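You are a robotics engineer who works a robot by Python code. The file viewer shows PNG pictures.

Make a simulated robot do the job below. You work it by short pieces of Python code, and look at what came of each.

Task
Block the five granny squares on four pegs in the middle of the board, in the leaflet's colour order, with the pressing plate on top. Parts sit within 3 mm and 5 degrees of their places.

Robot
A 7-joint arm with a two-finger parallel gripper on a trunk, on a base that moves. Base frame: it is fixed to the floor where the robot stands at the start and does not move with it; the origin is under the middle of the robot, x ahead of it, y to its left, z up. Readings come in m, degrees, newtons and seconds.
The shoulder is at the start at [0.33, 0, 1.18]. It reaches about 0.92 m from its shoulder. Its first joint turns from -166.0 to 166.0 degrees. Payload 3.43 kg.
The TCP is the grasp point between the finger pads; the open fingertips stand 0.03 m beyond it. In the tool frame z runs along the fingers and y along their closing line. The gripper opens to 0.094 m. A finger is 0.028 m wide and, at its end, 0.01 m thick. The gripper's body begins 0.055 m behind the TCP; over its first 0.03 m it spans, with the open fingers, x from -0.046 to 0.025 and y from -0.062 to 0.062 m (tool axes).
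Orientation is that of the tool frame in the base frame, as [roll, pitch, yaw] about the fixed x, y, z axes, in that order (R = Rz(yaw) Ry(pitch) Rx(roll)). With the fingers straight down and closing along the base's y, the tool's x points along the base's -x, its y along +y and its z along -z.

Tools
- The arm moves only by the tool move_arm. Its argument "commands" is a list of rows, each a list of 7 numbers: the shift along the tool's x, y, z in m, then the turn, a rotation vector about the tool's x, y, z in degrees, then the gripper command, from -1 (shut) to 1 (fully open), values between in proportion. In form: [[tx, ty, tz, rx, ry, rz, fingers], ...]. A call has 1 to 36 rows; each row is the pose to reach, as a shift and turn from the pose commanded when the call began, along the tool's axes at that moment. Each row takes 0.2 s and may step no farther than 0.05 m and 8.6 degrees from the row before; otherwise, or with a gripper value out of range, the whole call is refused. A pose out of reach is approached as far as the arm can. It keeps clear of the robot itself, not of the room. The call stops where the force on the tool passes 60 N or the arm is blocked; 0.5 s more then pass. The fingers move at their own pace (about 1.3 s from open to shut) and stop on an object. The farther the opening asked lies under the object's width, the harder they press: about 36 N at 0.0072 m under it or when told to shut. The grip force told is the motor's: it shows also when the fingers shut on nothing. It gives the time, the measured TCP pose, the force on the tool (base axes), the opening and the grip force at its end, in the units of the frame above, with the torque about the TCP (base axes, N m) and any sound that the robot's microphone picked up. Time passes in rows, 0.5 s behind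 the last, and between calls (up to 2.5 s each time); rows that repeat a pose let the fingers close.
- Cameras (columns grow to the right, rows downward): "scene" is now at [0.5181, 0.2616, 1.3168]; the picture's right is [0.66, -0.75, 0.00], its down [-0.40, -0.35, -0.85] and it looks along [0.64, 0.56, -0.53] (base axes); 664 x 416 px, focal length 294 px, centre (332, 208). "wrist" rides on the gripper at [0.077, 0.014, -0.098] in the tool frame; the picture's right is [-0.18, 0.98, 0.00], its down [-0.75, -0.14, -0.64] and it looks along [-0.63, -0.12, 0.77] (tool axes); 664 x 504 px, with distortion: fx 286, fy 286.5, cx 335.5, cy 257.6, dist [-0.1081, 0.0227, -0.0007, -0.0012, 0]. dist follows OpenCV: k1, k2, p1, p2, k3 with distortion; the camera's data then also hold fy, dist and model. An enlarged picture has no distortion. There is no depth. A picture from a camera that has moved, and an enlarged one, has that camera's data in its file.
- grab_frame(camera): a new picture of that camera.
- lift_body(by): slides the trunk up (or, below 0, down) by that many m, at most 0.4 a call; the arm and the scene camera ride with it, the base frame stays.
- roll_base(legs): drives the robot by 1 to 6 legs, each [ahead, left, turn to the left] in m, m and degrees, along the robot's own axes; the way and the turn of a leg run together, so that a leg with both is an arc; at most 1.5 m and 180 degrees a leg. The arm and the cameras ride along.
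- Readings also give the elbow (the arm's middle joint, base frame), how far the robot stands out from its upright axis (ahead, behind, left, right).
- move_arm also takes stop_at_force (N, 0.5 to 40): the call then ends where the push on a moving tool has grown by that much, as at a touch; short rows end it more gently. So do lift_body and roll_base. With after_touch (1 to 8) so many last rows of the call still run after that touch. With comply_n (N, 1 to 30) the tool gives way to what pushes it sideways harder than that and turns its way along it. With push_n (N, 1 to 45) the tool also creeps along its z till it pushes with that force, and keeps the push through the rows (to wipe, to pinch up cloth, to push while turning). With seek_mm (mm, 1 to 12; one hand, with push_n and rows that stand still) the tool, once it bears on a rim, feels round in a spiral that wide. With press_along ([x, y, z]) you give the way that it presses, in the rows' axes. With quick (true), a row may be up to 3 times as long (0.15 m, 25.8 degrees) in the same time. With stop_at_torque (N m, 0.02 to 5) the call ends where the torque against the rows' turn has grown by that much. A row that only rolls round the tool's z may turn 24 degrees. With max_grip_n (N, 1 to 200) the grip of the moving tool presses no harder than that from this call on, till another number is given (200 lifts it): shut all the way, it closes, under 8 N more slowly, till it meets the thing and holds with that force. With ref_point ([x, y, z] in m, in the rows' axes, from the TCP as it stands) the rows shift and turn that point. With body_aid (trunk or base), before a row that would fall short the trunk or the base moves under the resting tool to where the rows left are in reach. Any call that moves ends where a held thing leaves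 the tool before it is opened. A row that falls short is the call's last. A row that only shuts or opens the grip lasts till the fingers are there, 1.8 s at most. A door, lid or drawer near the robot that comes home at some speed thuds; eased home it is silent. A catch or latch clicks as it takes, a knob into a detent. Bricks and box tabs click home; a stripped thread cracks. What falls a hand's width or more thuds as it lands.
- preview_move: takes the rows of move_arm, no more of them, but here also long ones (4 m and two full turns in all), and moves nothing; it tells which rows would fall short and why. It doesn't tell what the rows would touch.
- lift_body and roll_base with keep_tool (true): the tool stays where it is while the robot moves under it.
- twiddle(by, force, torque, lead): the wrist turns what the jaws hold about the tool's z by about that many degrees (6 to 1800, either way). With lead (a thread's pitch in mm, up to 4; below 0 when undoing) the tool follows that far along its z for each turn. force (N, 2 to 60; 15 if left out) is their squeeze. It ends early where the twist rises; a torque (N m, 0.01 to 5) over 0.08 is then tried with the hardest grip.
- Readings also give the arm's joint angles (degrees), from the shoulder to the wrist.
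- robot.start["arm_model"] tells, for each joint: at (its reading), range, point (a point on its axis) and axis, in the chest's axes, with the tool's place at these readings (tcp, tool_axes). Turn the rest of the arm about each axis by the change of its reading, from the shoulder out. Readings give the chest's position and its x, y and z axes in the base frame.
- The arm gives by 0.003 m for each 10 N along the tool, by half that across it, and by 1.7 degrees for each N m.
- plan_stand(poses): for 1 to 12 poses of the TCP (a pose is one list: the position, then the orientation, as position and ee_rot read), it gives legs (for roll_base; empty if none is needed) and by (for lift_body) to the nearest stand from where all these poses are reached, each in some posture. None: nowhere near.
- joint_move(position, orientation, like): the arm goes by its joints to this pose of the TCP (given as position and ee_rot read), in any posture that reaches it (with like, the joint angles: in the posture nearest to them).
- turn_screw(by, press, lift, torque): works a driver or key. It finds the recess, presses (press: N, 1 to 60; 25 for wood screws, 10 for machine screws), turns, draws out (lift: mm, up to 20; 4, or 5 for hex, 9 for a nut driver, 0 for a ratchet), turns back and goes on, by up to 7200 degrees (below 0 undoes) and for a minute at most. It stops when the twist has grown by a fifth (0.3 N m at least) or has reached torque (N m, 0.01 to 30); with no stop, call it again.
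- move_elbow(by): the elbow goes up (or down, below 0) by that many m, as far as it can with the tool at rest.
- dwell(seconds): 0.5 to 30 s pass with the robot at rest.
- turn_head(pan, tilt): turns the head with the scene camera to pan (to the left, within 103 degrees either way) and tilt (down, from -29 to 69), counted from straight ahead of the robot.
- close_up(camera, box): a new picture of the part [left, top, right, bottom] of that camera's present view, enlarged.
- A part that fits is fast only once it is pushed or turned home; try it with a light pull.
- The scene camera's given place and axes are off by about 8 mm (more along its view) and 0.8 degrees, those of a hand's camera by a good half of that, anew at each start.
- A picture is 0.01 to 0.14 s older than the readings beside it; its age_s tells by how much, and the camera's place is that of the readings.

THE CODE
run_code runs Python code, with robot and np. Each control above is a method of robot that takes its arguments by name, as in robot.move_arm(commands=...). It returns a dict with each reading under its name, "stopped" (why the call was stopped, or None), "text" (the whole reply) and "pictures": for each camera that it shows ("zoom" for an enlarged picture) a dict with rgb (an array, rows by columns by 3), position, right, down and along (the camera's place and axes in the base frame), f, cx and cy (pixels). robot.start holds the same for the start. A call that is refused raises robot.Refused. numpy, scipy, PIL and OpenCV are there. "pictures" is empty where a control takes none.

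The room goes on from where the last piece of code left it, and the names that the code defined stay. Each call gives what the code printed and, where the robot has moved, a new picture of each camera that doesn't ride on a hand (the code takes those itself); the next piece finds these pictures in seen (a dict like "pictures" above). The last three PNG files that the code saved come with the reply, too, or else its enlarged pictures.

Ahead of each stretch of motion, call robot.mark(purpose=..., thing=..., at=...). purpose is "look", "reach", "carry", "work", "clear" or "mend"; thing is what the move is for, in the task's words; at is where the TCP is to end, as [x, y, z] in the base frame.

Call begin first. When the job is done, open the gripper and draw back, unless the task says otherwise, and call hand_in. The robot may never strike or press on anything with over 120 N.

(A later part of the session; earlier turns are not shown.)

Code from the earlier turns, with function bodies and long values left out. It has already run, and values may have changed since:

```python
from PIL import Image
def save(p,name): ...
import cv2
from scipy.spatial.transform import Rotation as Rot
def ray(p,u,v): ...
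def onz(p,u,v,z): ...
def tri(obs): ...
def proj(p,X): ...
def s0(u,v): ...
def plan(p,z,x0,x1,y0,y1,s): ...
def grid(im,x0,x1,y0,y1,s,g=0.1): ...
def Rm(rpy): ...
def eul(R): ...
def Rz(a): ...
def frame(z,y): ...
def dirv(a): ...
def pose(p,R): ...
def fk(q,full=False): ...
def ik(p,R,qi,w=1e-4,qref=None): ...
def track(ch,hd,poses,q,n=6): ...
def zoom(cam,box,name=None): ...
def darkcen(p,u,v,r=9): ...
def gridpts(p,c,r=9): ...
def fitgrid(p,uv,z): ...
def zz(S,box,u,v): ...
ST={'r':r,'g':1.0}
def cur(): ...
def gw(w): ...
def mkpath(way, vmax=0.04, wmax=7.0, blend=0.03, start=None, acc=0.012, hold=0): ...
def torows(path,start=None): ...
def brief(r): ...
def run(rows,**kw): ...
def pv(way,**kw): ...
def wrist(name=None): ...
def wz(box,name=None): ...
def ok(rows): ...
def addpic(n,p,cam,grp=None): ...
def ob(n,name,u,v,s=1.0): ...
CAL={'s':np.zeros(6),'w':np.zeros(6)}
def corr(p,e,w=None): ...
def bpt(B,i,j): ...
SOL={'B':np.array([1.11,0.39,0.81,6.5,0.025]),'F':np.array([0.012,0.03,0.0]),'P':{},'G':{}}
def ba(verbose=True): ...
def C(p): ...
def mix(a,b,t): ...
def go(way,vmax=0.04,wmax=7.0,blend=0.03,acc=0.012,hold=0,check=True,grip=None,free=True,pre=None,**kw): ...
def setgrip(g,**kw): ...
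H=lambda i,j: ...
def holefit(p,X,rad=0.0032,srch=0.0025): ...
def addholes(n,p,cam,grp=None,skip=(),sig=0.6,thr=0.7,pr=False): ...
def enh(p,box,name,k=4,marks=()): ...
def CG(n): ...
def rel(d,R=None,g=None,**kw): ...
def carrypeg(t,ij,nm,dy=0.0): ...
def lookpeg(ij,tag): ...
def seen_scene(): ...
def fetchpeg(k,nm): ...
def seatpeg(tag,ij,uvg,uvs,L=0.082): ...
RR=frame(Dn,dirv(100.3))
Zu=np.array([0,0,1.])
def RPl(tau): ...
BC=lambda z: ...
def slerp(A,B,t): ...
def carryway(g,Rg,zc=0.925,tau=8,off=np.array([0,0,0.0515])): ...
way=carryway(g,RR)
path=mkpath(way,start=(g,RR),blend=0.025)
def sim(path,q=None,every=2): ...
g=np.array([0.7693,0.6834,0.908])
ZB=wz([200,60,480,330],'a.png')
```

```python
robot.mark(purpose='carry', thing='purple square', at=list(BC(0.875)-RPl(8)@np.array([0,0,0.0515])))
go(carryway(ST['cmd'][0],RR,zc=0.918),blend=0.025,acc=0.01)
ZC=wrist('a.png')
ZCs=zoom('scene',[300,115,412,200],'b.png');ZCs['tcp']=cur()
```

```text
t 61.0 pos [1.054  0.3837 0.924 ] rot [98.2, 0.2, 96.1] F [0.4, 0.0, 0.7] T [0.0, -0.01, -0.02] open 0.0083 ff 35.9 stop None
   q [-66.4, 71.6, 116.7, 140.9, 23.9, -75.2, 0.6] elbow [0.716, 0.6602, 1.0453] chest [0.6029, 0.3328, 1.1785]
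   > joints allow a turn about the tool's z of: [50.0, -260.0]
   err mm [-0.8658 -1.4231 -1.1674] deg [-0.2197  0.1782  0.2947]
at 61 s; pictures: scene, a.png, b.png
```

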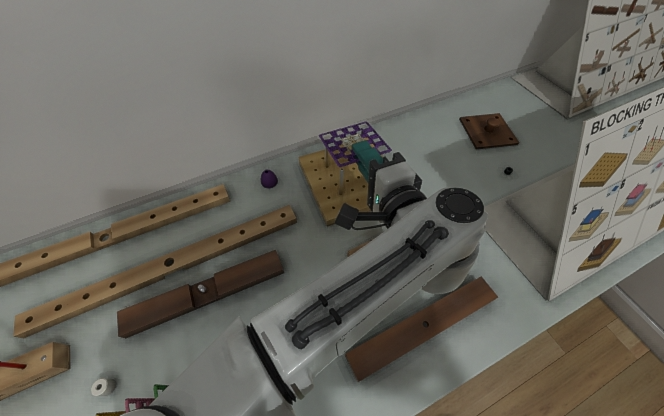

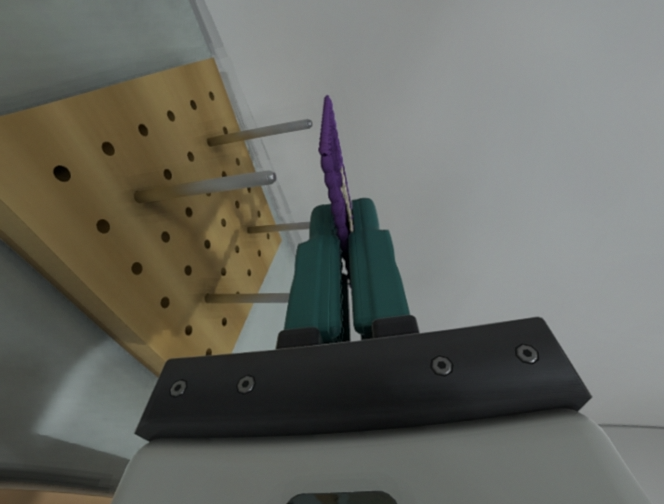

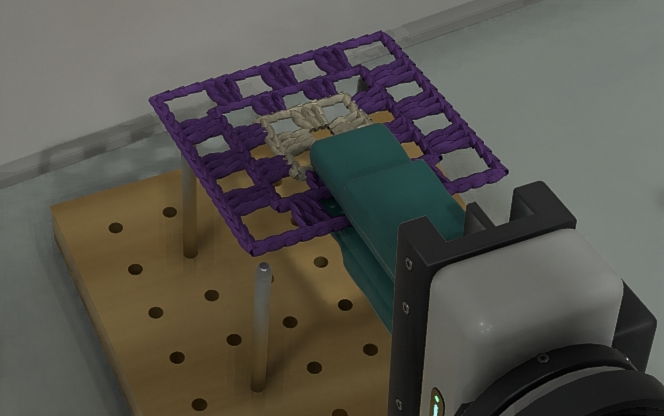

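```python
ZCw=wz([30,70,360,320],'a.png')
addholes('ZCw',ZCw,'w',skip=[(1,1),(1,4),(4,4),(4,1)],sig=0.8,thr=0.6);addholes('ZCs',ZCs,'s',skip=[(1,1),(1,4),(4,4),(4,1)])
ba(False);print(SOL['B'],CAL,SOL['G']['ZCw'],SOL['G']['ZCs'])
PEGS=((1,1),(1,4),(4,4),(4,1))
def rect(q,o,ex,ey,half=0.065,s=0.0002):
    n=int(2*half/s);t=(np.arange(n)-(n-1)/2)*s
    A,Bq=np.meshgrid(t,t);P=o+A.reshape(-1,1)*ex+Bq.reshape(-1,1)*ey
    uv=proj(q,P).reshape(n,n,2).astype(np.float32)
    im=cv2.remap(np.asarray(q['rgb']).astype(np.uint8),uv[...,0],uv[...,1],cv2.INTER_CUBIC)
    im=(255*(im/255.)**0.7).astype(np.uint8)
    to=lambda X:(int(round((X-o)@ex/s+(n-1)/2)),int(round((X-o)@ey/s+(n-1)/2)))
    return im,to
def sqview(q,p,R,name):
    o=p+R@np.array([0,0,0.0515]);im,to=rect(q,o,-R[:,0],-R[:,2])
    for ij in PEGS:
        h=H(*ij);X=h+Zu*((o-h)@R[:,1])/(R[2,1]);cv2.circle(im,to(X),15,(255,0,0),1);print(ij,'peg in square',(R.T@(X-o))[[0,2]]*1000)
    for k in (0.05,):
        cv2.rectangle(im,to(o+k*R[:,0]+k*R[:,2]),to(o-k*R[:,0]-k*R[:,2]),(0,255,0),1)
    Image.fromarray(im).save(name);return im
sqview(CG('ZCs'),*cur(),'b.png');
print(proj(CG('ZCw'),[H(*ij)+[0,0,0.073] for ij in PEGS]))
p,R=cur();print(proj(CG('ZCw'),[p+R@np.array(v) for v in ([0.048,0,0.0035],[0.048,0,0.0995])]))
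```

```text
ZCw 20 holes, mean offset/radius mm [ 1.8102 -1.206   2.9879]
ZCs 12 holes, mean offset/radius mm [-0.0502  0.0264  2.9718]
[1.105  0.3901 0.8246 5.7973 0.025 ] {'s': array([-0.0081, -0.0035, -0.0212, -0.0037,  0.0125,  0.0101]), 'w': array([-0.005 , -0.0059,  0.0001, -0.0059, -0.0053,  0.0063])} [-0.0001  0.0001  0.      0.0002  0.0004 -0.0001] [ 0. -0. -0. -0. -0. -0.]
(1, 1) peg in square [-36.2505 -37.6024]
(1, 4) peg in square [ 38.6011 -37.2028]
(4, 4) peg in square [38.2433 38.4213]
(4, 1) peg in square [-36.6083  38.0217]
[[580.3616 448.8618]
 [504.2177 232.817 ]
 [571.6746 134.7081]
 [614.1472 317.4449]]
[[594.6781 196.6228]
 [604.4969  89.6292]]
at 61 s; pictures: a.png, b.png
```

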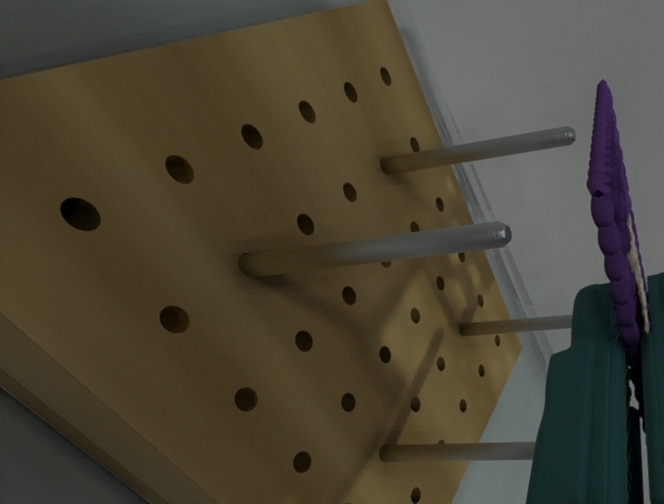

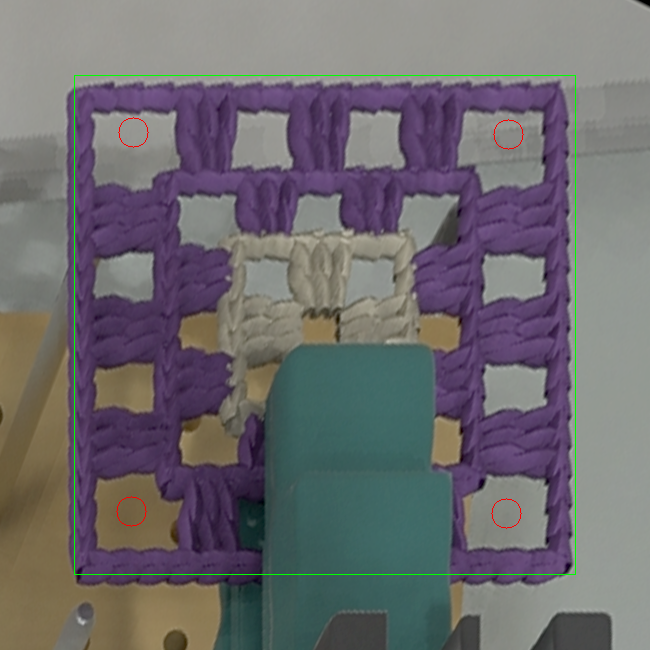

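```python
def thread(du,dv,dyaw,zend):
    c,Rc=ST['cmd'];a=dirv(SOL['B'][3]);b=dirv(SOL['B'][3]+90);off=np.array([0,0,0.05])
    R1=Rz(dyaw)@Rc;p1=c+Rc@off+a*du+b*dv-R1@off
    p2=p1.copy();p2[2]=zend
    return go([(p1-[0,0,0.006],R1,-1),(p2,R1,-1)],vmax=0.006,acc=0.004,blend=0.002,stop_at_force=4)
thread(0.0021,0.0003,-0.6,0.880)
ZD=wrist('a.png')
ZDs=zoom('scene',[300,125,412,210],'b.png');ZDs['tcp']=cur()
addholes('ZDs',ZDs,'s',skip=PEGS);ba(False)
sqview(CG('ZDs'),*cur(),'c.png');
```

```text
t 63.3 pos [1.0571 0.3867 0.8794] rot [98.1, 0.0, 95.4] F [1.3, 0.4, -0.6] T [-0.02, 0.04, 0.02] open 0.0083 ff 35.9 stop None
   q [-66.9, 68.3, 123.1, 135.3, 31.8, -71.5, -3.0] elbow [0.7083, 0.655, 1.0308] chest [0.6013, 0.3322, 1.1827]
   > joints allow a turn about the tool's z of: [220.0, -270.0]
   err mm [ 0.4421  0.9061 -0.6   ] deg [0.0452 0.0545 0.1214]
ZDs 9 holes, mean offset/radius mm [-0.0583  0.0169  3.011 ]
(1, 1) peg in square [-38.7809 -40.5627]
(1, 4) peg in square [ 36.0693 -41.087 ]
(4, 4) peg in square [36.5883 34.5175]
(4, 1) peg in square [-38.2618  35.0418]
at 63 s; pictures: scene, a.png, b.png, c.png
```

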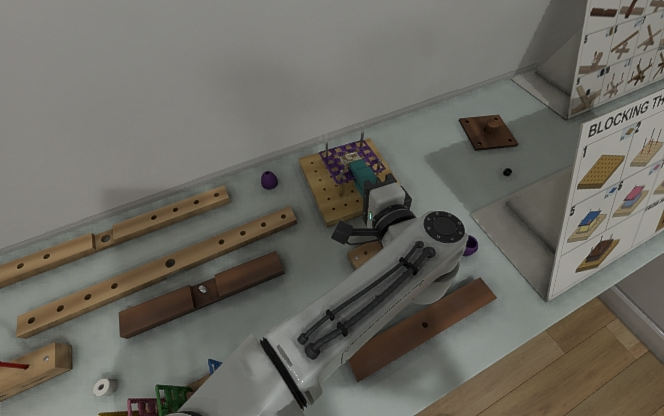

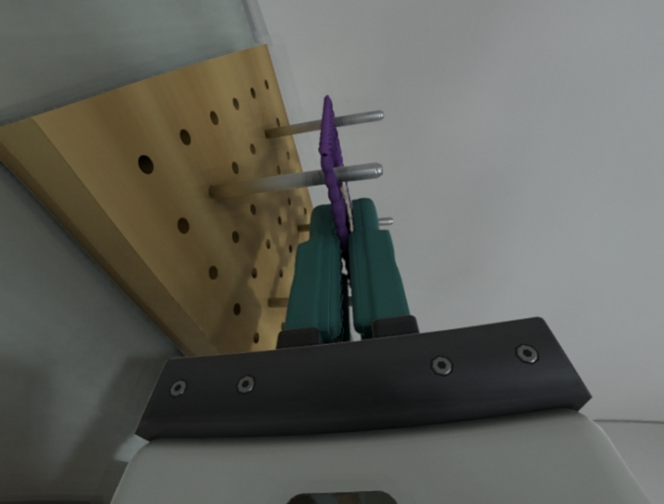

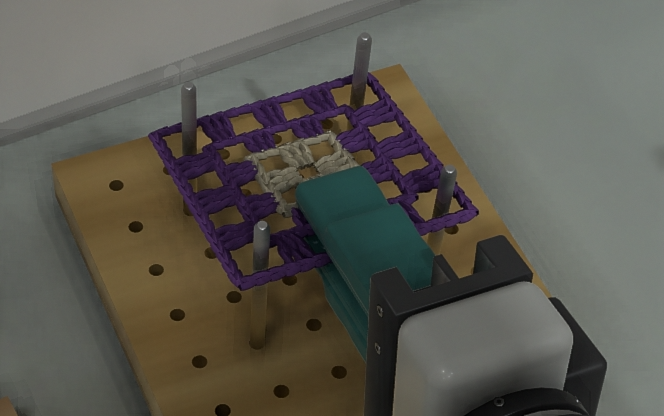

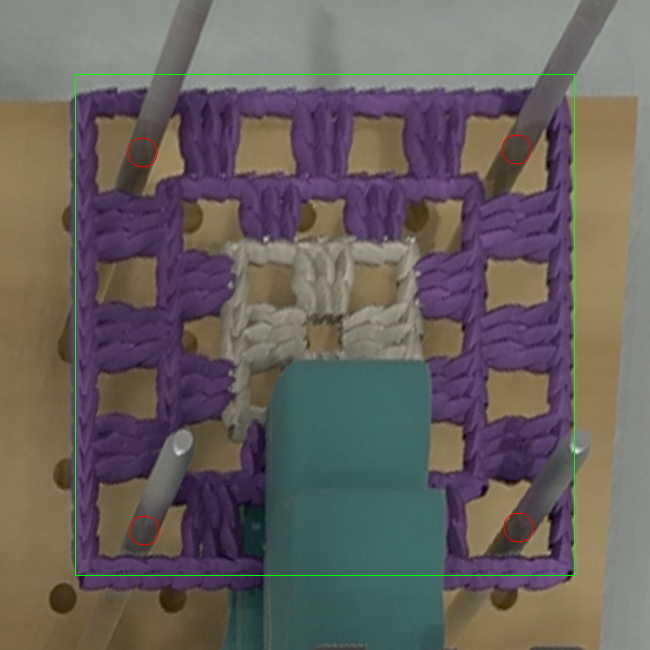

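```python
robot.mark(purpose='clear', thing='purple square', at=list(ST['cmd'][0]-0.045*dirv(5.8)))
c=ST['cmd'];dx=-0.0009
run([[dx,0,0,0,0,0,gw(w)] for w in (0.0,0.016,0.03,0.044,0.058,0.058)]);ST['cmd']=(c[0]+c[1][:,0]*dx,c[1])
ZE=wz([100,70,420,340],'a.png')
ZEs=zoom('scene',[300,125,412,210],'b.png');ZEs['tcp']=cur()
```

```text
t 65.5 pos [1.0573 0.3853 0.8803] rot [98.3, 0.0, 95.4] F [0.5, -0.3, -0.7] T [0.02, -0.03, -0.02] open 0.0576 ff 0.1 stop None
   q [-66.7, 68.2, 123.0, 135.3, 31.7, -71.6, -2.9] elbow [0.7123, 0.6512, 1.0261] chest [0.6013, 0.3321, 1.1827]
   > mean force: [-0.16, 0.14, -0.04]
   > joints allow a turn about the tool's z of: [220.0, -260.0]
at 66 s; pictures: scene, a.png, b.png
```

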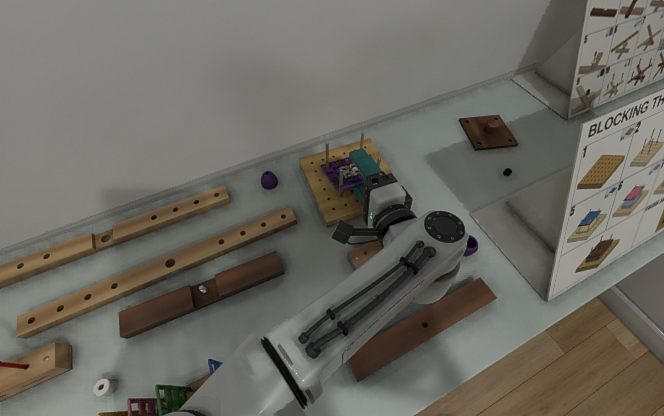

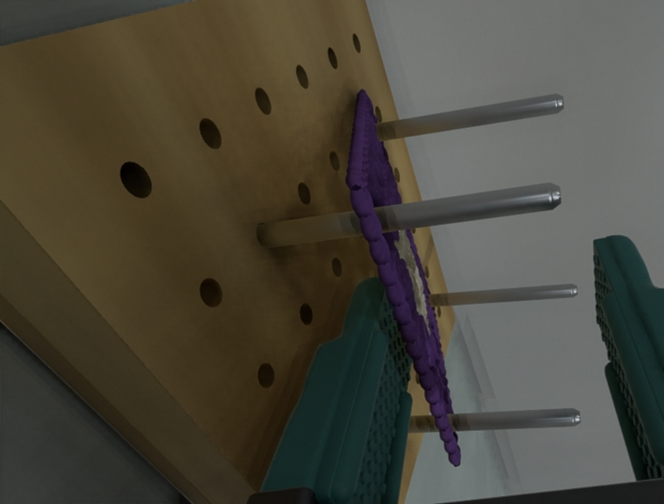

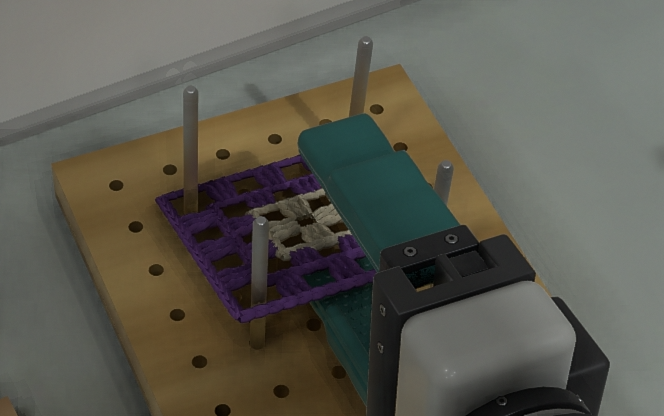

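```python
def sqpose(q,z,name=None,half=0.07):
    a=dirv(SOL['B'][3]);b=dirv(SOL['B'][3]+90);o=BC(z)
    im,to=rect(q,o,-b,-a,half)
    cv2.rectangle(im,to(o+0.05*a+0.05*b),to(o-0.05*a-0.05*b),(0,255,0),1)
    for ij in PEGS:
        h=H(*ij).copy();h[2]=z;cv2.circle(im,to(h),15,(255,0,0),1)
    if name: Image.fromarray(im).save(name)
    return im
c=ST['cmd']
go([(c[0]-c[1][:,2]*0.042,c[1],None)],vmax=0.008,acc=0.004,hold=1)
ZF=wz([100,70,420,340],'a.png')
ZFs=zoom('scene',[300,135,412,220],'b.png');ZFs['tcp']=cur()
addholes('ZFs',ZFs,'s',skip=[(i,j) for i in range(1,5) for j in range(1,5)]);ba(False)
sqpose(CG('ZFs'),SOL['B'][2]+0.002,'c.png');
```

```text
t 67.2 pos [1.0154 0.3817 0.886 ] rot [98.3, 0.0, 95.3] F [0.2, -1.0, -0.8] T [-0.03, 0.0, 0.0] open 0.0576 ff 0.0 stop None
   q [-71.0, 68.3, 127.9, 142.0, 35.2, -74.8, -1.4] elbow [0.684, 0.6574, 1.0273] chest [0.6012, 0.3321, 1.1827]
   > joints allow a turn about the tool's z of: [210.0, -260.0]
   err mm [-0.0449  0.4195  0.2588] deg [ 0.0155  0.24   -0.0091]
ZFs 14 holes, mean offset/radius mm [-0.0114  0.0676  2.9919]
at 67 s; pictures: scene, a.png, b.png, c.png
```

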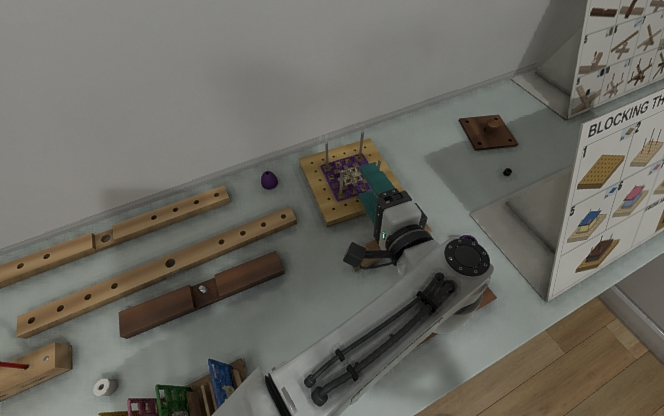

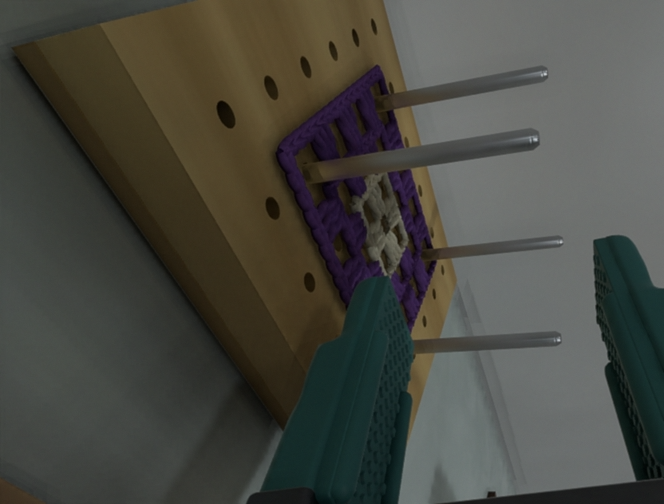

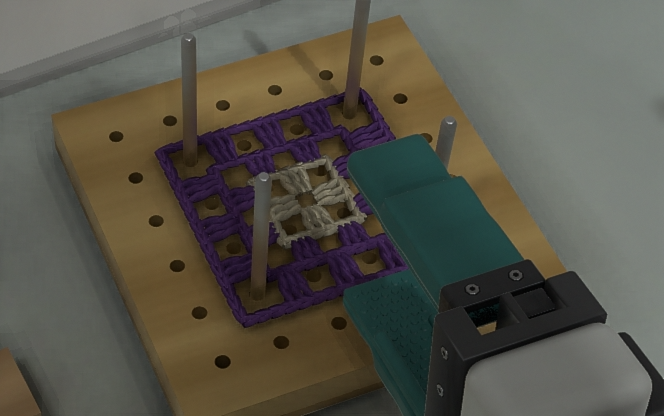

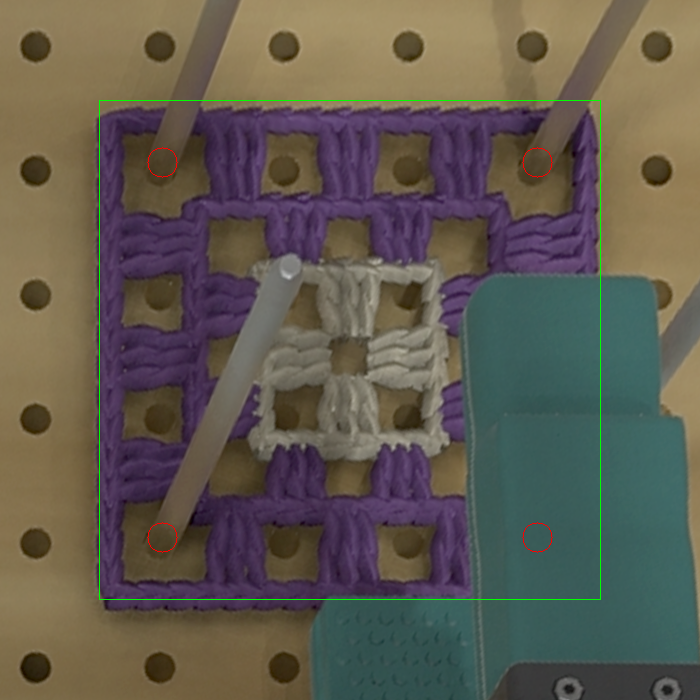

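```python
def sqc(c):
    X=(SOL['P'][c+'N']+SOL['P'][c+'F'])/2;X[2]=0.908;return X
def backway(g,zend=0.948):
    c,Rc=ST['cmd'];a=dirv(10.3)
    return [(c+[0.012,0.003,0.06],slerp(Rc,RR,0.1),gw(0.045)),(np.array([1.0,0.55,1.01]),slerp(Rc,RR,0.55),gw(0.025)),(g+a*0.10+[0,0,0.09],RR,gw(0.017)),(g+[0,0,0.07],RR,gw(0.017)),(np.array([g[0],g[1],zend]),RR,gw(0.017))]
g=sqc('yel');print(g)
path=mkpath(backway(g),start=ST['cmd'],blend=0.025,acc=0.01);print(len(path));sim(path,every=3)
robot.mark(purpose='reach', thing='yellow square', at=list(g))
go(backway(g),blend=0.025,acc=0.01)
ZG=wz([160,30,480,330],'a.png')
```

```text
[0.7524 0.7719 0.908 ]
24
0 [-71.  68. 126. 143.  32. -76.  -1.] 0.000 tcp [1.017 0.382 0.894] elb [0.686 0.659 1.026] wr [0.816 0.36  0.926]
3 [-69.  69. 107. 147.   7. -86.   2.] 0.000 tcp [1.025 0.4   0.952] elb [0.7   0.661 1.037] wr [0.835 0.352 1.014]
6 [-74.  69.  91. 144. -18. -91.  -0.] 0.000 tcp [1.014 0.463 0.976] elb [0.672 0.673 1.049] wr [0.852 0.392 1.08 ]
9 [-77.  70.  78. 135. -39. -96.  -1.] 0.000 tcp [1.004 0.526 1.001] elb [0.655 0.681 1.063] wr [0.88  0.448 1.144]
12 [ -84.   70.   71.  124.  -55. -101.    2.] 0.000 tcp [0.965 0.606 1.007] elb [0.61  0.686 1.066] wr [0.884 0.539 1.183]
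15 [ -91.   70.   67.  109.  -65. -106.    7.] 0.000 tcp [0.909 0.697 1.003] elb [0.567 0.686 1.071] wr [0.87  0.657 1.2  ]
18 [ -94.   73.   66.   89.  -70. -112.   13.] 0.000 tcp [0.849 0.783 0.997] elb [0.55  0.689 1.088] wr [0.847 0.78  1.202]
21 [-108.   69.   69.   99.  -70. -113.   17.] 0.000 tcp [0.758 0.773 0.972] elb [0.47  0.659 1.06 ] wr [0.758 0.773 1.177]
23 [-109.   66.   71.   99.  -68. -111.   18.] 0.000 tcp [0.752 0.772 0.948] elb [0.464 0.651 1.046] wr [0.752 0.772 1.153]
t 72.4 pos [0.7519 0.7732 0.9479] rot [-179.9, 0.1, -169.9] F [0.3, -0.7, 0.8] T [-0.01, 0.0, -0.01] open 0.0173 ff 0.0 stop None
   q [-111.6, 79.3, 83.8, 98.5, -80.3, -97.5, 14.3] elbow [0.4434, 0.66, 1.1153] chest [0.6023, 0.3311, 1.1796]
   > joints allow a turn about the tool's z of: [150.0, -190.0]
   err mm [-0.4933  1.3499 -0.1   ] deg [-0.0807 -0.1161 -0.2001]
at 72 s; pictures: scene, a.png
```

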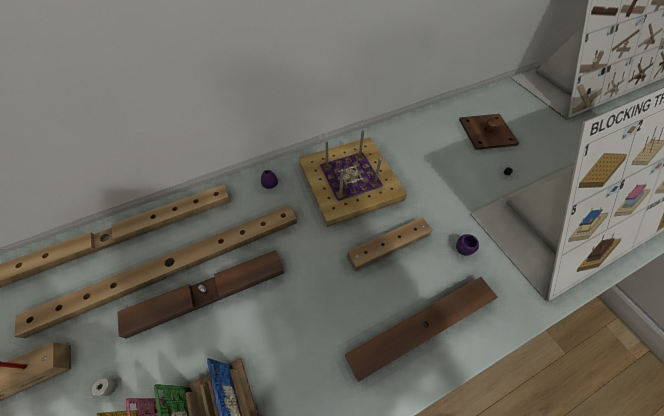

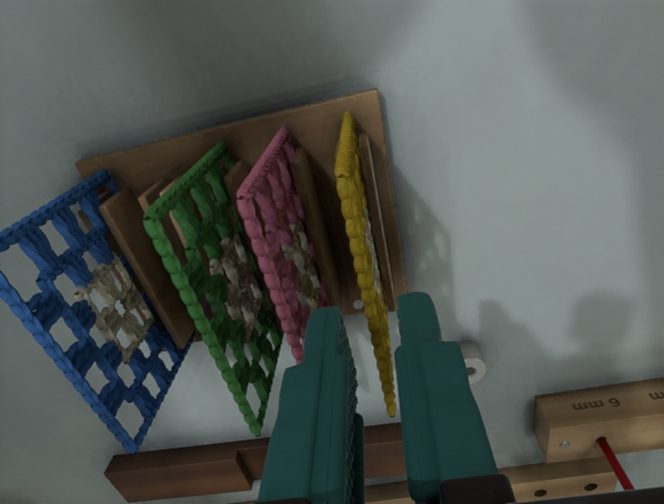

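```python
addpic('ZG',ZG,'w')
for nm,uv,s in (('yelN',(345,175),3),('yelF',(392,412),2),('pinkN',(245,199),3),('greenN',(151,220),3),('greenF',(256,432),2),('blueF',(133,448),2),('rNL',(377,90),2),('rNR',(77,163),2)): ob('ZG',nm,*uv,s)
ba(False)
for c in ('blue','green','pink','yel'):
    N,F=SOL['P'][c+'N'],SOL['P'][c+'F'];print(c,N,F,(N+F)/2,np.linalg.norm(N-F),np.degrees(np.arctan2(*(F-N)[1::-1])))
g=sqc('yel');print(g)
def pickcarry(g,nm,tag):
    go([(g-[0,0.0008,0],RR,gw(0.017))],acc=0.008)
    setgrip(-1)
    assert 0.006<ST['r']['opening']<0.011
    robot.mark(purpose='carry', thing=nm, at=list(BC(0.875)-RPl(8)@np.array([0,0,0.05])))
    go(carryway(ST['cmd'][0],RR,zc=0.918,off=np.array([0,0,0.0495])),blend=0.025,acc=0.01)
    looksq(tag)
def looksq(tag):
    wz([30,70,400,340],'a.png')
    Zs=zoom('scene',[300,115,412,215],'b.png');Zs['tcp']=cur()
    addholes(tag,Zs,'s',skip=[(i,j) for i in range(1,5) for j in range(1,5)]);ba(False)
    sqview(CG(tag),*mix(ST['cmd'],cur(),0.5),'c.png')
pickcarry(g,'yellow square','Y1')
```

```text
blue [0.7274 0.6456 0.9058] [0.8212 0.662  0.9049] [0.7743 0.6538 0.9054] 0.09524153621045313 9.910964192484212
green [0.717  0.7041 0.906 ] [0.8104 0.7211 0.9054] [0.7637 0.7126 0.9057] 0.09498032762005658 10.312398379490213
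pink [0.711  0.7338 0.9049] [0.8056 0.7515 0.9042] [0.7583 0.7426 0.9046] 0.09619037740558216 10.630109171082221
yel [0.7052 0.7639 0.9042] [0.7992 0.7808 0.9053] [0.7522 0.7723 0.9047] 0.09553136783879423 10.221469125297054
[0.7522 0.7723 0.908 ]
t 73.7 pos [0.7507 0.7719 0.9075] rot [-179.9, 0.2, -169.8] F [-0.3, -0.7, 0.2] T [0.01, -0.01, 0.0] open 0.0173 ff 0.1 stop None
   q [-112.2, 76.6, 87.3, 98.0, -77.2, -94.3, 14.9] elbow [0.4406, 0.6577, 1.0949] chest [0.6023, 0.3311, 1.1791]
   > joints allow a turn about the tool's z of: [150.0, -190.0]
   err mm [-1.4565  0.3598 -0.5   ] deg [-0.0628 -0.2146 -0.1002]
t 74.4 pos [0.7508 0.772  0.9072] rot [-179.9, 0.1, -169.8] F [0.0, -0.4, 0.2] T [0.0, 0.02, -0.01] open 0.0084 ff 36.1 stop None
   q [-112.1, 76.6, 87.3, 97.9, -77.2, -94.3, 14.9] elbow [0.4406, 0.6577, 1.0949] chest [0.6023, 0.3311, 1.1791]
   > mean force: [0.06, -0.01, 0.15]
   > joints allow a turn about the tool's z of: [150.0, -190.0]
t 77.2 pos [0.9282 0.68   1.0221] rot [163.0, 12.8, 170.6] F [0.6, 0.0, 0.2] T [0.0, 0.02, 0.01] open 0.0084 ff 35.6 stop stopped in row 12: the arm was blocked (arm near the robot's body); the commanded pose is now the measured one
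   q [-92.5, 85.2, 78.1, 111.7, -73.0, -89.8, 0.8] elbow [0.5584, 0.7021, 1.1566] chest [0.6018, 0.3311, 1.1815]
   > joints allow a turn about the tool's z of: [0.0, -180.0]
   > stops so far: 1
   > stopped in row 12: the arm was blocked (arm near the robot's body); the commanded pose is now the measured one
Y1 20 holes, mean offset/radius mm [0.0048 0.0691 2.9498]
(1, 1) peg in square [ -425.5866 -1087.9355]
(1, 4) peg in square [-351.7784 -840.8668]
(4, 4) peg in square [-411.2692 -773.7328]
(4, 1) peg in square [ -485.0774 -1020.8015]
at 77 s; pictures: scene, a.png, b.png, c.png
```

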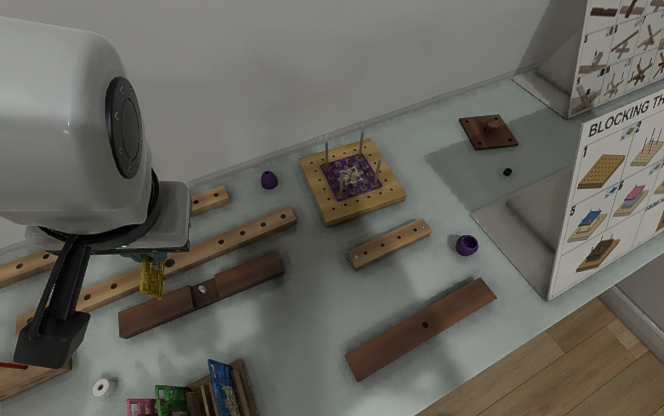

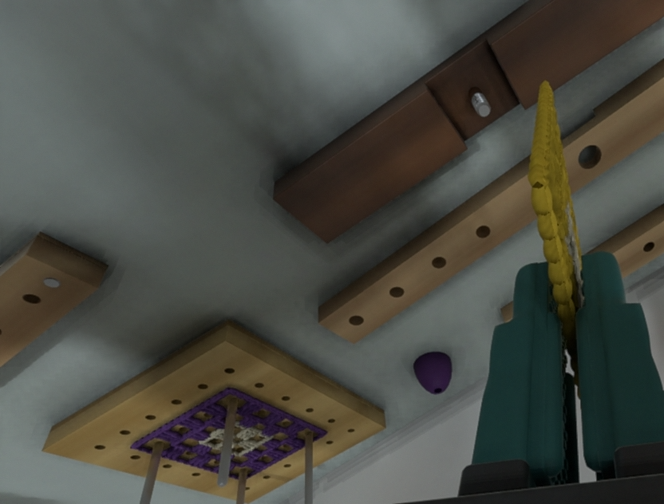

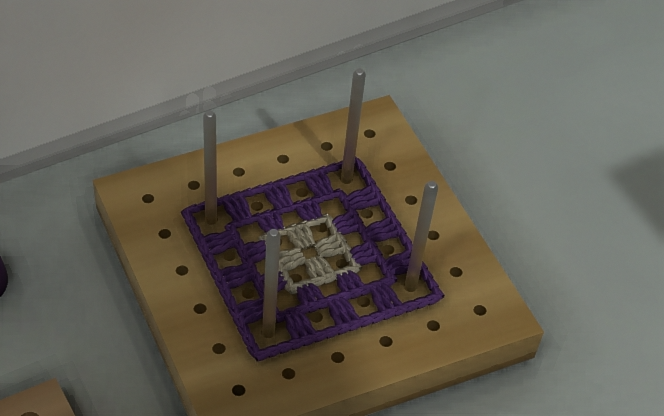

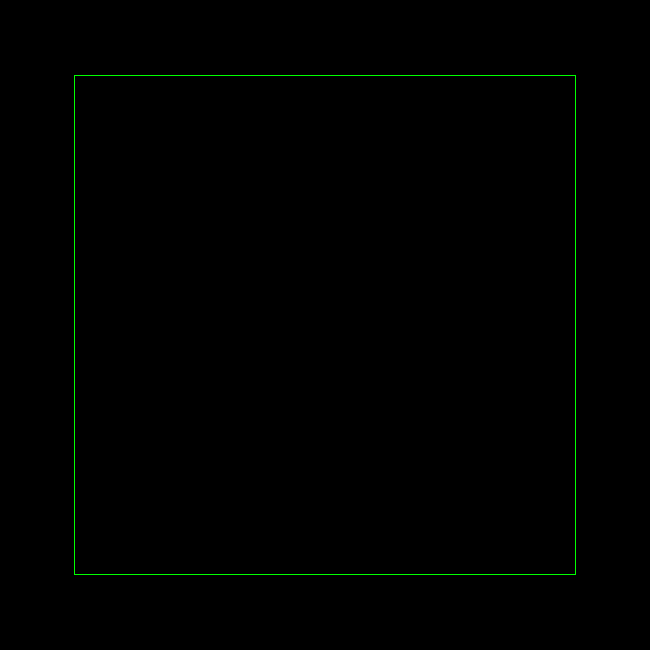

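```python
HEAD=np.array([0.73,0.53,1.30])
def clear(path,held=True):
    out=[]
    for p,R,_ in path:
        w=p-R[:,2]*0.205
        cs=np.array([p+R@np.array([x,0,z]) for x in np.linspace(-0.05,0.05,5) for z in np.linspace(0,0.1,5)]) if held else np.array([p+R@np.array([x,y,z]) for x in(-0.014,0.014) for y in (-0.045,0,0.045) for z in (0.03,0)])
        dp=min(np.linalg.norm(np.c_[cs[:,:2]-H(*ij)[:2],np.maximum(cs[:,2]-0.898,0)],axis=1).min() for ij in PEGS)
        out.append((np.linalg.norm(w-HEAD),cs[:,2].min(),dp,np.linalg.norm(w-np.array(ST['r']['chest position']))))
    return np.array(out)
print(clear([cur()+(0,)]))
def tail(zc=0.918,off=np.array([0,0,0.0495])):
    Rp=RPl(8);T=BC(zc)-Rp@off
    return [(np.array([0.99,0.63,0.98]),slerp(RR,Rp,0.33),-1),(np.array([1.05,0.50,0.975]),slerp(RR,Rp,0.7),-1),(T+[0.003,0.005,0.03],Rp,-1),(T,Rp,-1)]
path=mkpath(tail(),start=ST['cmd'],blend=0.025,acc=0.01);print(clear(path));print(ok(torows(path,ST['cmd'])));sim(path,every=3);
```

```text
[[0.1957 0.9178 0.2837 0.4051]]
[[0.1979 0.9135 0.2759 0.4023]
 [0.2039 0.9051 0.2607 0.3976]
 [0.216  0.8927 0.238  0.3924]
 [0.231  0.8812 0.2104 0.3848]
 [0.234  0.8823 0.1878 0.3684]
 [0.2387 0.8862 0.1668 0.3527]
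 [0.2468 0.891  0.1468 0.3398]
 [0.2578 0.8966 0.1241 0.3299]
 [0.2709 0.903  0.1023 0.3231]
 [0.2855 0.9099 0.0827 0.3192]
 [0.3004 0.9157 0.0658 0.3152]
 [0.316  0.9207 0.0523 0.312 ]
 [0.3324 0.9261 0.0458 0.3121]
 [0.349  0.9316 0.0432 0.3151]
 [0.3656 0.9371 0.0441 0.3205]
 [0.3811 0.9329 0.0385 0.3282]
 [0.3953 0.9202 0.0283 0.3366]
 [0.4036 0.911  0.0219 0.3419]]
True
0 [-92.  85.  79. 112. -72. -89.   0.] 0.000 tcp [0.935 0.675 1.018] elb [0.563 0.701 1.156] wr [0.88  0.621 1.208]
3 [-84.  82.  83. 117. -59. -85.  -4.] 0.000 tcp [0.99  0.627 0.982] elb [0.611 0.701 1.134] wr [0.91  0.561 1.158]
6 [-80.  81.  87. 128. -42. -81.  -7.] 0.000 tcp [1.019 0.567 0.978] elb [0.638 0.698 1.126] wr [0.897 0.489 1.123]
9 [-75.  80.  93. 135. -23. -80.  -7.] 0.000 tcp [1.046 0.508 0.975] elb [0.673 0.691 1.114] wr [0.886 0.435 1.081]
12 [-70.  78. 103. 141.  -1. -79.  -4.] 0.000 tcp [1.055 0.446 0.965] elb [0.699 0.68  1.094] wr [0.867 0.394 1.029]
15 [-66.  75. 114. 142.  19. -76.  -1.] 0.000 tcp [1.058 0.392 0.948] elb [0.722 0.667 1.073] wr [0.857 0.369 0.978]
17 [-66.  73. 118. 140.  25. -75.  -1.] 0.000 tcp [1.056 0.385 0.925] elb [0.721 0.661 1.056] wr [0.854 0.365 0.953]
at 77 s; pictures: scene
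```

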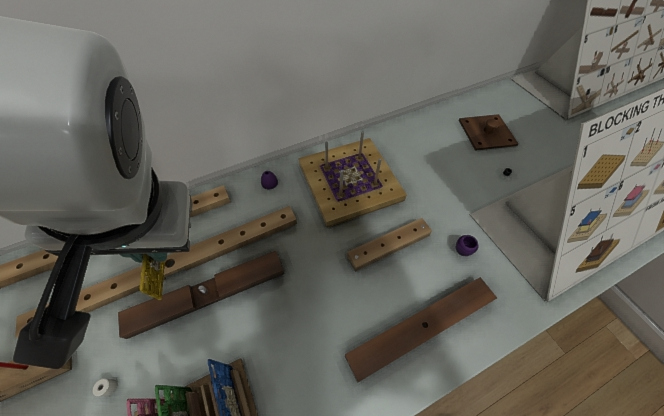

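```python
robot.mark(purpose='carry', thing='yellow square', at=list(BC(0.877)-RPl(8)@np.array([0,0,0.05])))
r=go(tail(),blend=0.025,acc=0.01)
if not r['stopped']: looksq('Y2')
```

```text
t 81.3 pos [1.0557 0.3859 0.9249] rot [98.2, 0.2, 95.7] F [0.6, -0.5, 0.1] T [0.04, -0.01, 0.0] open 0.0084 ff 36.1 stop None
   q [-65.1, 73.4, 118.1, 140.4, 24.5, -75.8, -2.1] elbow [0.7242, 0.6619, 1.0574] chest [0.6019, 0.332, 1.1841]
   > joints allow a turn about the tool's z of: [40.0, -260.0]
   > stops so far: 1
   err mm [-0.4926  0.7089  0.0109] deg [-0.219   0.179  -0.1018]
Y2 8 holes, mean offset/radius mm [0.0224 0.0915 2.9285]
(1, 1) peg in square [-37.8829 -39.4848]
(1, 4) peg in square [ 36.9726 -39.5683]
(4, 4) peg in square [37.0785 36.0461]
(4, 1) peg in square [-37.7769  36.1296]
at 81 s; pictures: scene, a.png, b.png, c.png
```

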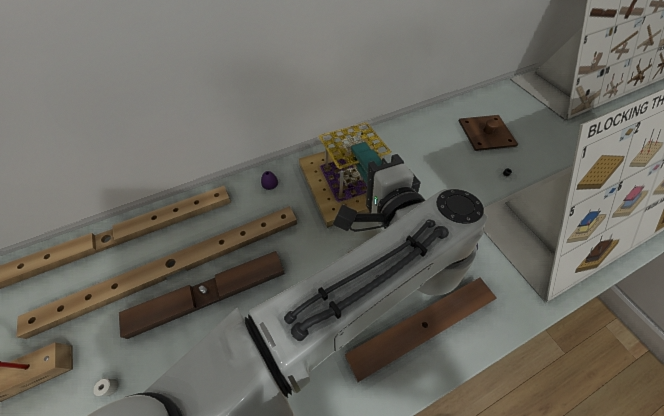

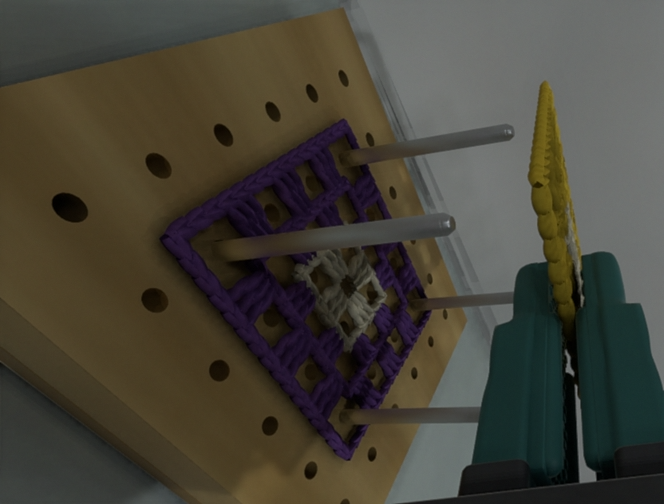

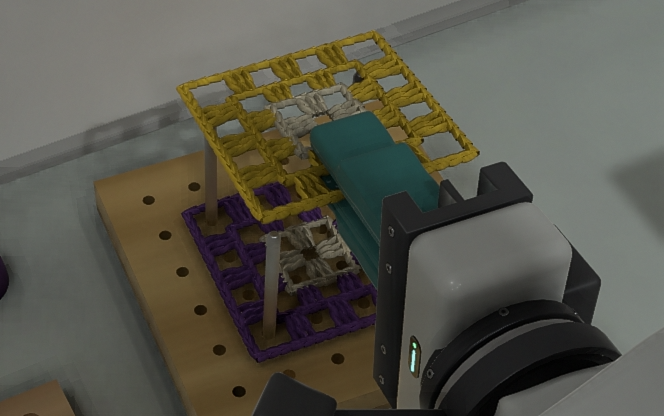

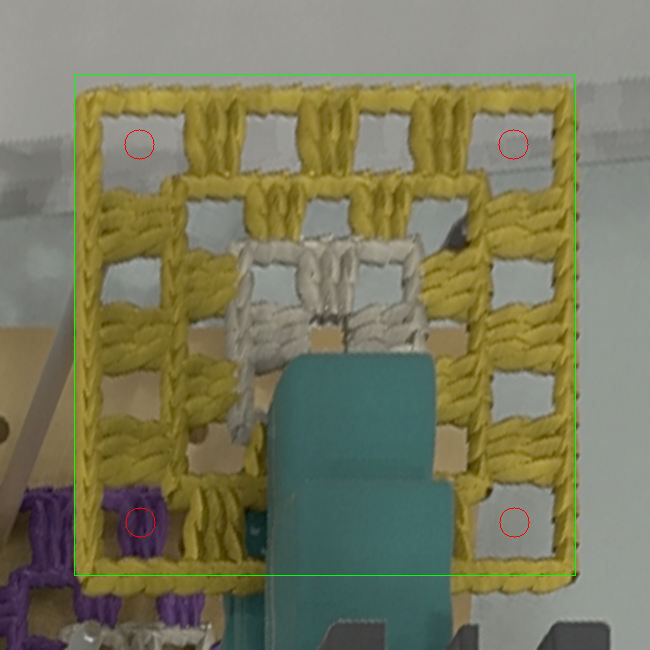

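```python
def release(w,n,nm):
    robot.mark(purpose='clear', thing=nm, at=list(ST['cmd'][0]-0.042*ST['cmd'][1][:,2]))
    c=ST['cmd'];ws=list(np.linspace(0.003,w,5))[1:]+[w,w]
    rows=[[0,0,0,0,0,0,gw(x)] for x in ws]
    ST['g']=gw(w)
    path=mkpath([(c[0]-c[1][:,2]*0.042,c[1],None)],vmax=0.008,acc=0.004,start=c)
    r=run(rows+torows(path,c));ST['cmd']=cur() if r['stopped'] else mix(path[-1][:2],cur(),0.25)
    wz([100,70,420,340],'a.png')
    Zs=zoom('scene',[300,135,412,220],'b.png');Zs['tcp']=cur();tag='R%d'%n
    addholes(tag,Zs,'s',skip=[(i,j) for i in range(1,5) for j in range(1,5)]);ba(False)
    sqpose(CG(tag),SOL['B'][2]+0.002+0.004*n,'c.png')
r=thread(0.0009,0.0,0.0,0.880)
if not r['stopped']: release(0.054,1,'yellow square')
```

```text
t 83.6 pos [1.0558 0.3863 0.8802] rot [98.2, 0.2, 95.7] F [-0.1, -1.0, -1.8] T [-0.02, 0.0, -0.01] open 0.0084 ff 35.5 stop None
   q [-64.9, 70.0, 123.5, 135.6, 31.3, -73.9, -4.9] elbow [0.723, 0.6532, 1.0359] chest [0.6018, 0.3317, 1.1816]
   > joints allow a turn about the tool's z of: [220.0, -260.0]
   > stops so far: 1
   err mm [-1.1649  0.8407  0.2   ] deg [-0.1643  0.1342 -0.0764]
t 88.1 pos [1.0148 0.3818 0.8867] rot [98.3, 0.2, 95.7] F [0.8, 0.5, -0.1] T [0.01, 0.01, 0.05] open 0.0542 ff 0.0 stop None
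   q [-69.0, 70.0, 128.0, 142.2, 34.6, -77.2, -3.3] elbow [0.6957, 0.6629, 1.034] chest [0.6018, 0.3316, 1.1816]
   > joints allow a turn about the tool's z of: [210.0, -250.0]
   > stops so far: 1
R1 14 holes, mean offset/radius mm [0.0643 0.0619 2.9926]
at 88 s; pictures: scene, a.png, b.png, c.png
```

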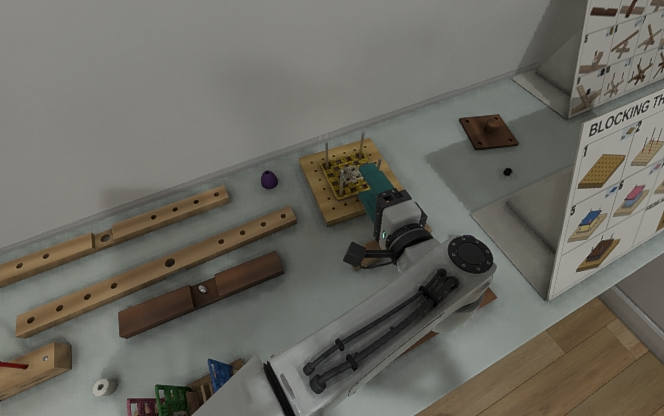

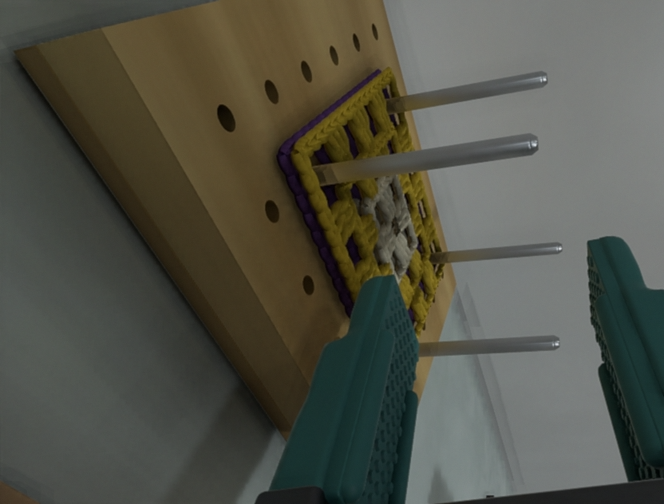

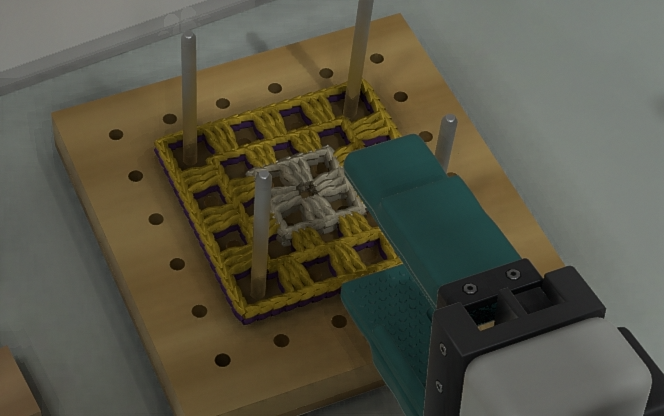

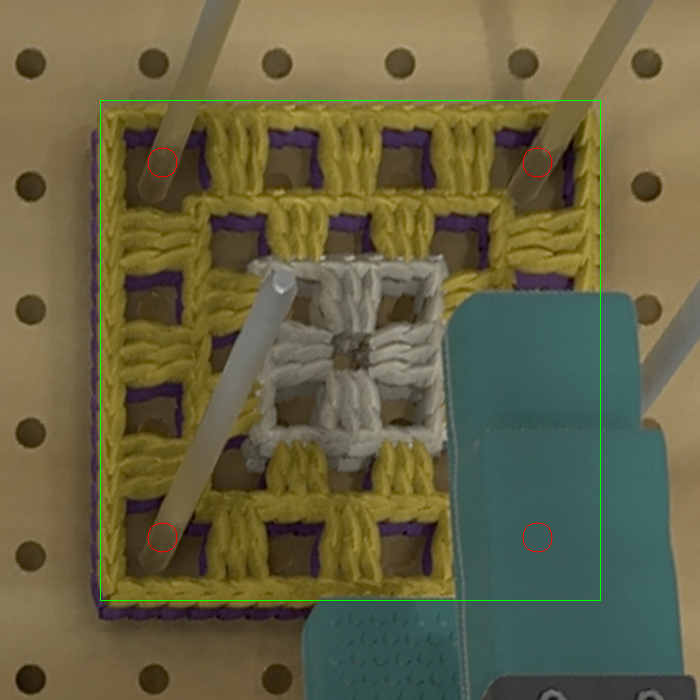

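```python
def backway(g):
    c,Rc=ST['cmd'];a=dirv(10.3)
    return [(c+[0.012,0.003,0.06],slerp(Rc,RR,0.1),gw(0.045)),(np.array([1.02,0.53,0.975]),slerp(Rc,RR,0.5),gw(0.025)),(g+a*0.13+[0,0,0.062],RR,gw(0.017)),(g+[0,-0.0008,0.062],RR,gw(0.017)),(g+[0,-0.0008,0],RR,gw(0.017))]
def carryway(g):
    a=dirv(10.3)
    return [(g+[0,0,0.058],RR,-1),(g+a*0.135+[0,0,0.07],RR,-1)]+tail()
g=sqc('blue');print(g)
path=mkpath(backway(g),start=ST['cmd'],blend=0.02,acc=0.01);print(len(path),clear(path,False).min(0))
p2=mkpath(carryway(g),start=(g,RR),blend=0.022,acc=0.01);print(len(p2),clear(p2).min(0))
print(robot.preview_move(commands=torows(path[::2]+p2[::2]+[p2[-1]],ST['cmd']))['text'])
robot.mark(purpose='reach', thing='blue square', at=list(g))
r=go(backway(g),blend=0.02,acc=0.01)
wz([200,60,480,330],'a.png');
```

```text
[0.7743 0.6538 0.908 ]
25 [0.1869 0.8455 0.0244 0.2878]
26 [0.1898 0.8177 0.0219 0.3119]
every row is in reach
t 93.5 pos [0.7739 0.6512 0.9071] rot [179.8, 0.1, -169.6] F [0.4, 0.0, 0.1] T [0.0, 0.03, -0.03] open 0.0172 ff 0.0 stop None
   q [-112.0, 75.3, 91.4, 118.4, -76.1, -95.6, -6.2] elbow [0.4437, 0.6572, 1.0891] chest [0.6023, 0.3318, 1.1839]
   > joints allow a turn about the tool's z of: [180.0, -170.0]
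   > stops so far: 1
   err mm [-0.4406 -1.8111 -0.9   ] deg [ 0.2147 -0.0624  0.1002]
at 93 s; pictures: scene, a.png
```

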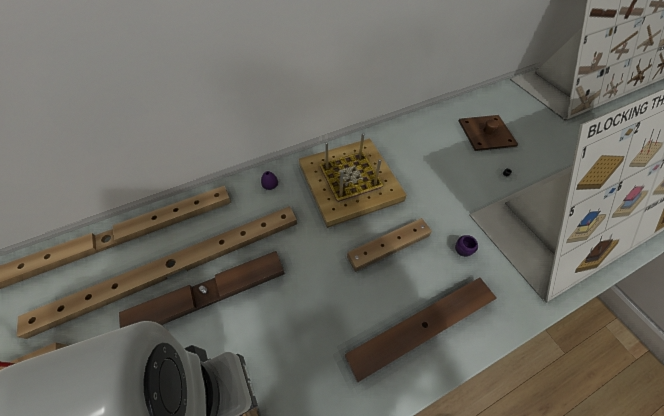

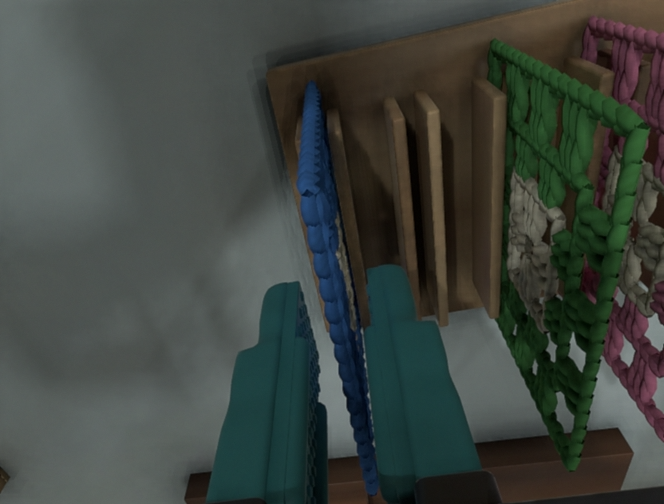

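```python
def gripsq(dy):
    c=ST['cmd']
    if abs(dy)>0.0007:
        run([[0,dy,0,0,0,0,-1]]*4);ST['cmd']=(c[0]+c[1][:,1]*dy,c[1])
    else: setgrip(-1)
    assert 0.006<ST['r']['opening']<0.011 and ST['r']['finger_force']>25
def carry(nm,tag):
    robot.mark(purpose='carry', thing=nm, at=list(BC(0.873)-RPl(8)@np.array([0,0,0.05])))
    r=go(carryway(ST['cmd'][0]),blend=0.022,acc=0.01)
    if not r['stopped']: looksq(tag)
gripsq(0.0017);carry('blue square','B1')
```

```text
t 94.3 pos [0.7742 0.6529 0.9083] rot [179.8, 0.1, -169.6] F [-0.2, 0.1, -0.3] T [-0.01, 0.0, 0.0] open 0.0083 ff 35.9 stop None
   q [-111.9, 75.4, 91.3, 118.2, -76.2, -95.6, -6.1] elbow [0.4417, 0.6545, 1.0901] chest [0.6023, 0.3318, 1.1839]
   > mean force: [-0.11, -0.31, 0.02]
   > joints allow a turn about the tool's z of: [180.0, -170.0]
   > stops so far: 1
t 100.0 pos [1.0546 0.3861 0.9257] rot [98.0, 0.2, 96.0] F [-0.1, 0.3, -0.4] T [0.0, -0.01, 0.04] open 0.0083 ff 36.2 stop None
   q [-65.7, 72.5, 117.5, 140.6, 24.7, -75.7, -0.9] elbow [0.7185, 0.6595, 1.0531] chest [0.6017, 0.332, 1.1811]
   > joints allow a turn about the tool's z of: [40.0, -260.0]
   > stops so far: 1
   err mm [-1.5942  0.9089  0.8109] deg [-0.1989 -0.0206  0.1988]
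B1 8 holes, mean offset/radius mm [-0.0123  0.0766  2.9345]
(1, 1) peg in square [-38.1167 -38.9356]
(1, 4) peg in square [ 36.7383 -38.7716]
(4, 4) peg in square [36.5988 36.8188]
(4, 1) peg in square [-38.2562  36.6548]
at 100 s; pictures: scene, a.png, b.png, c.png
```

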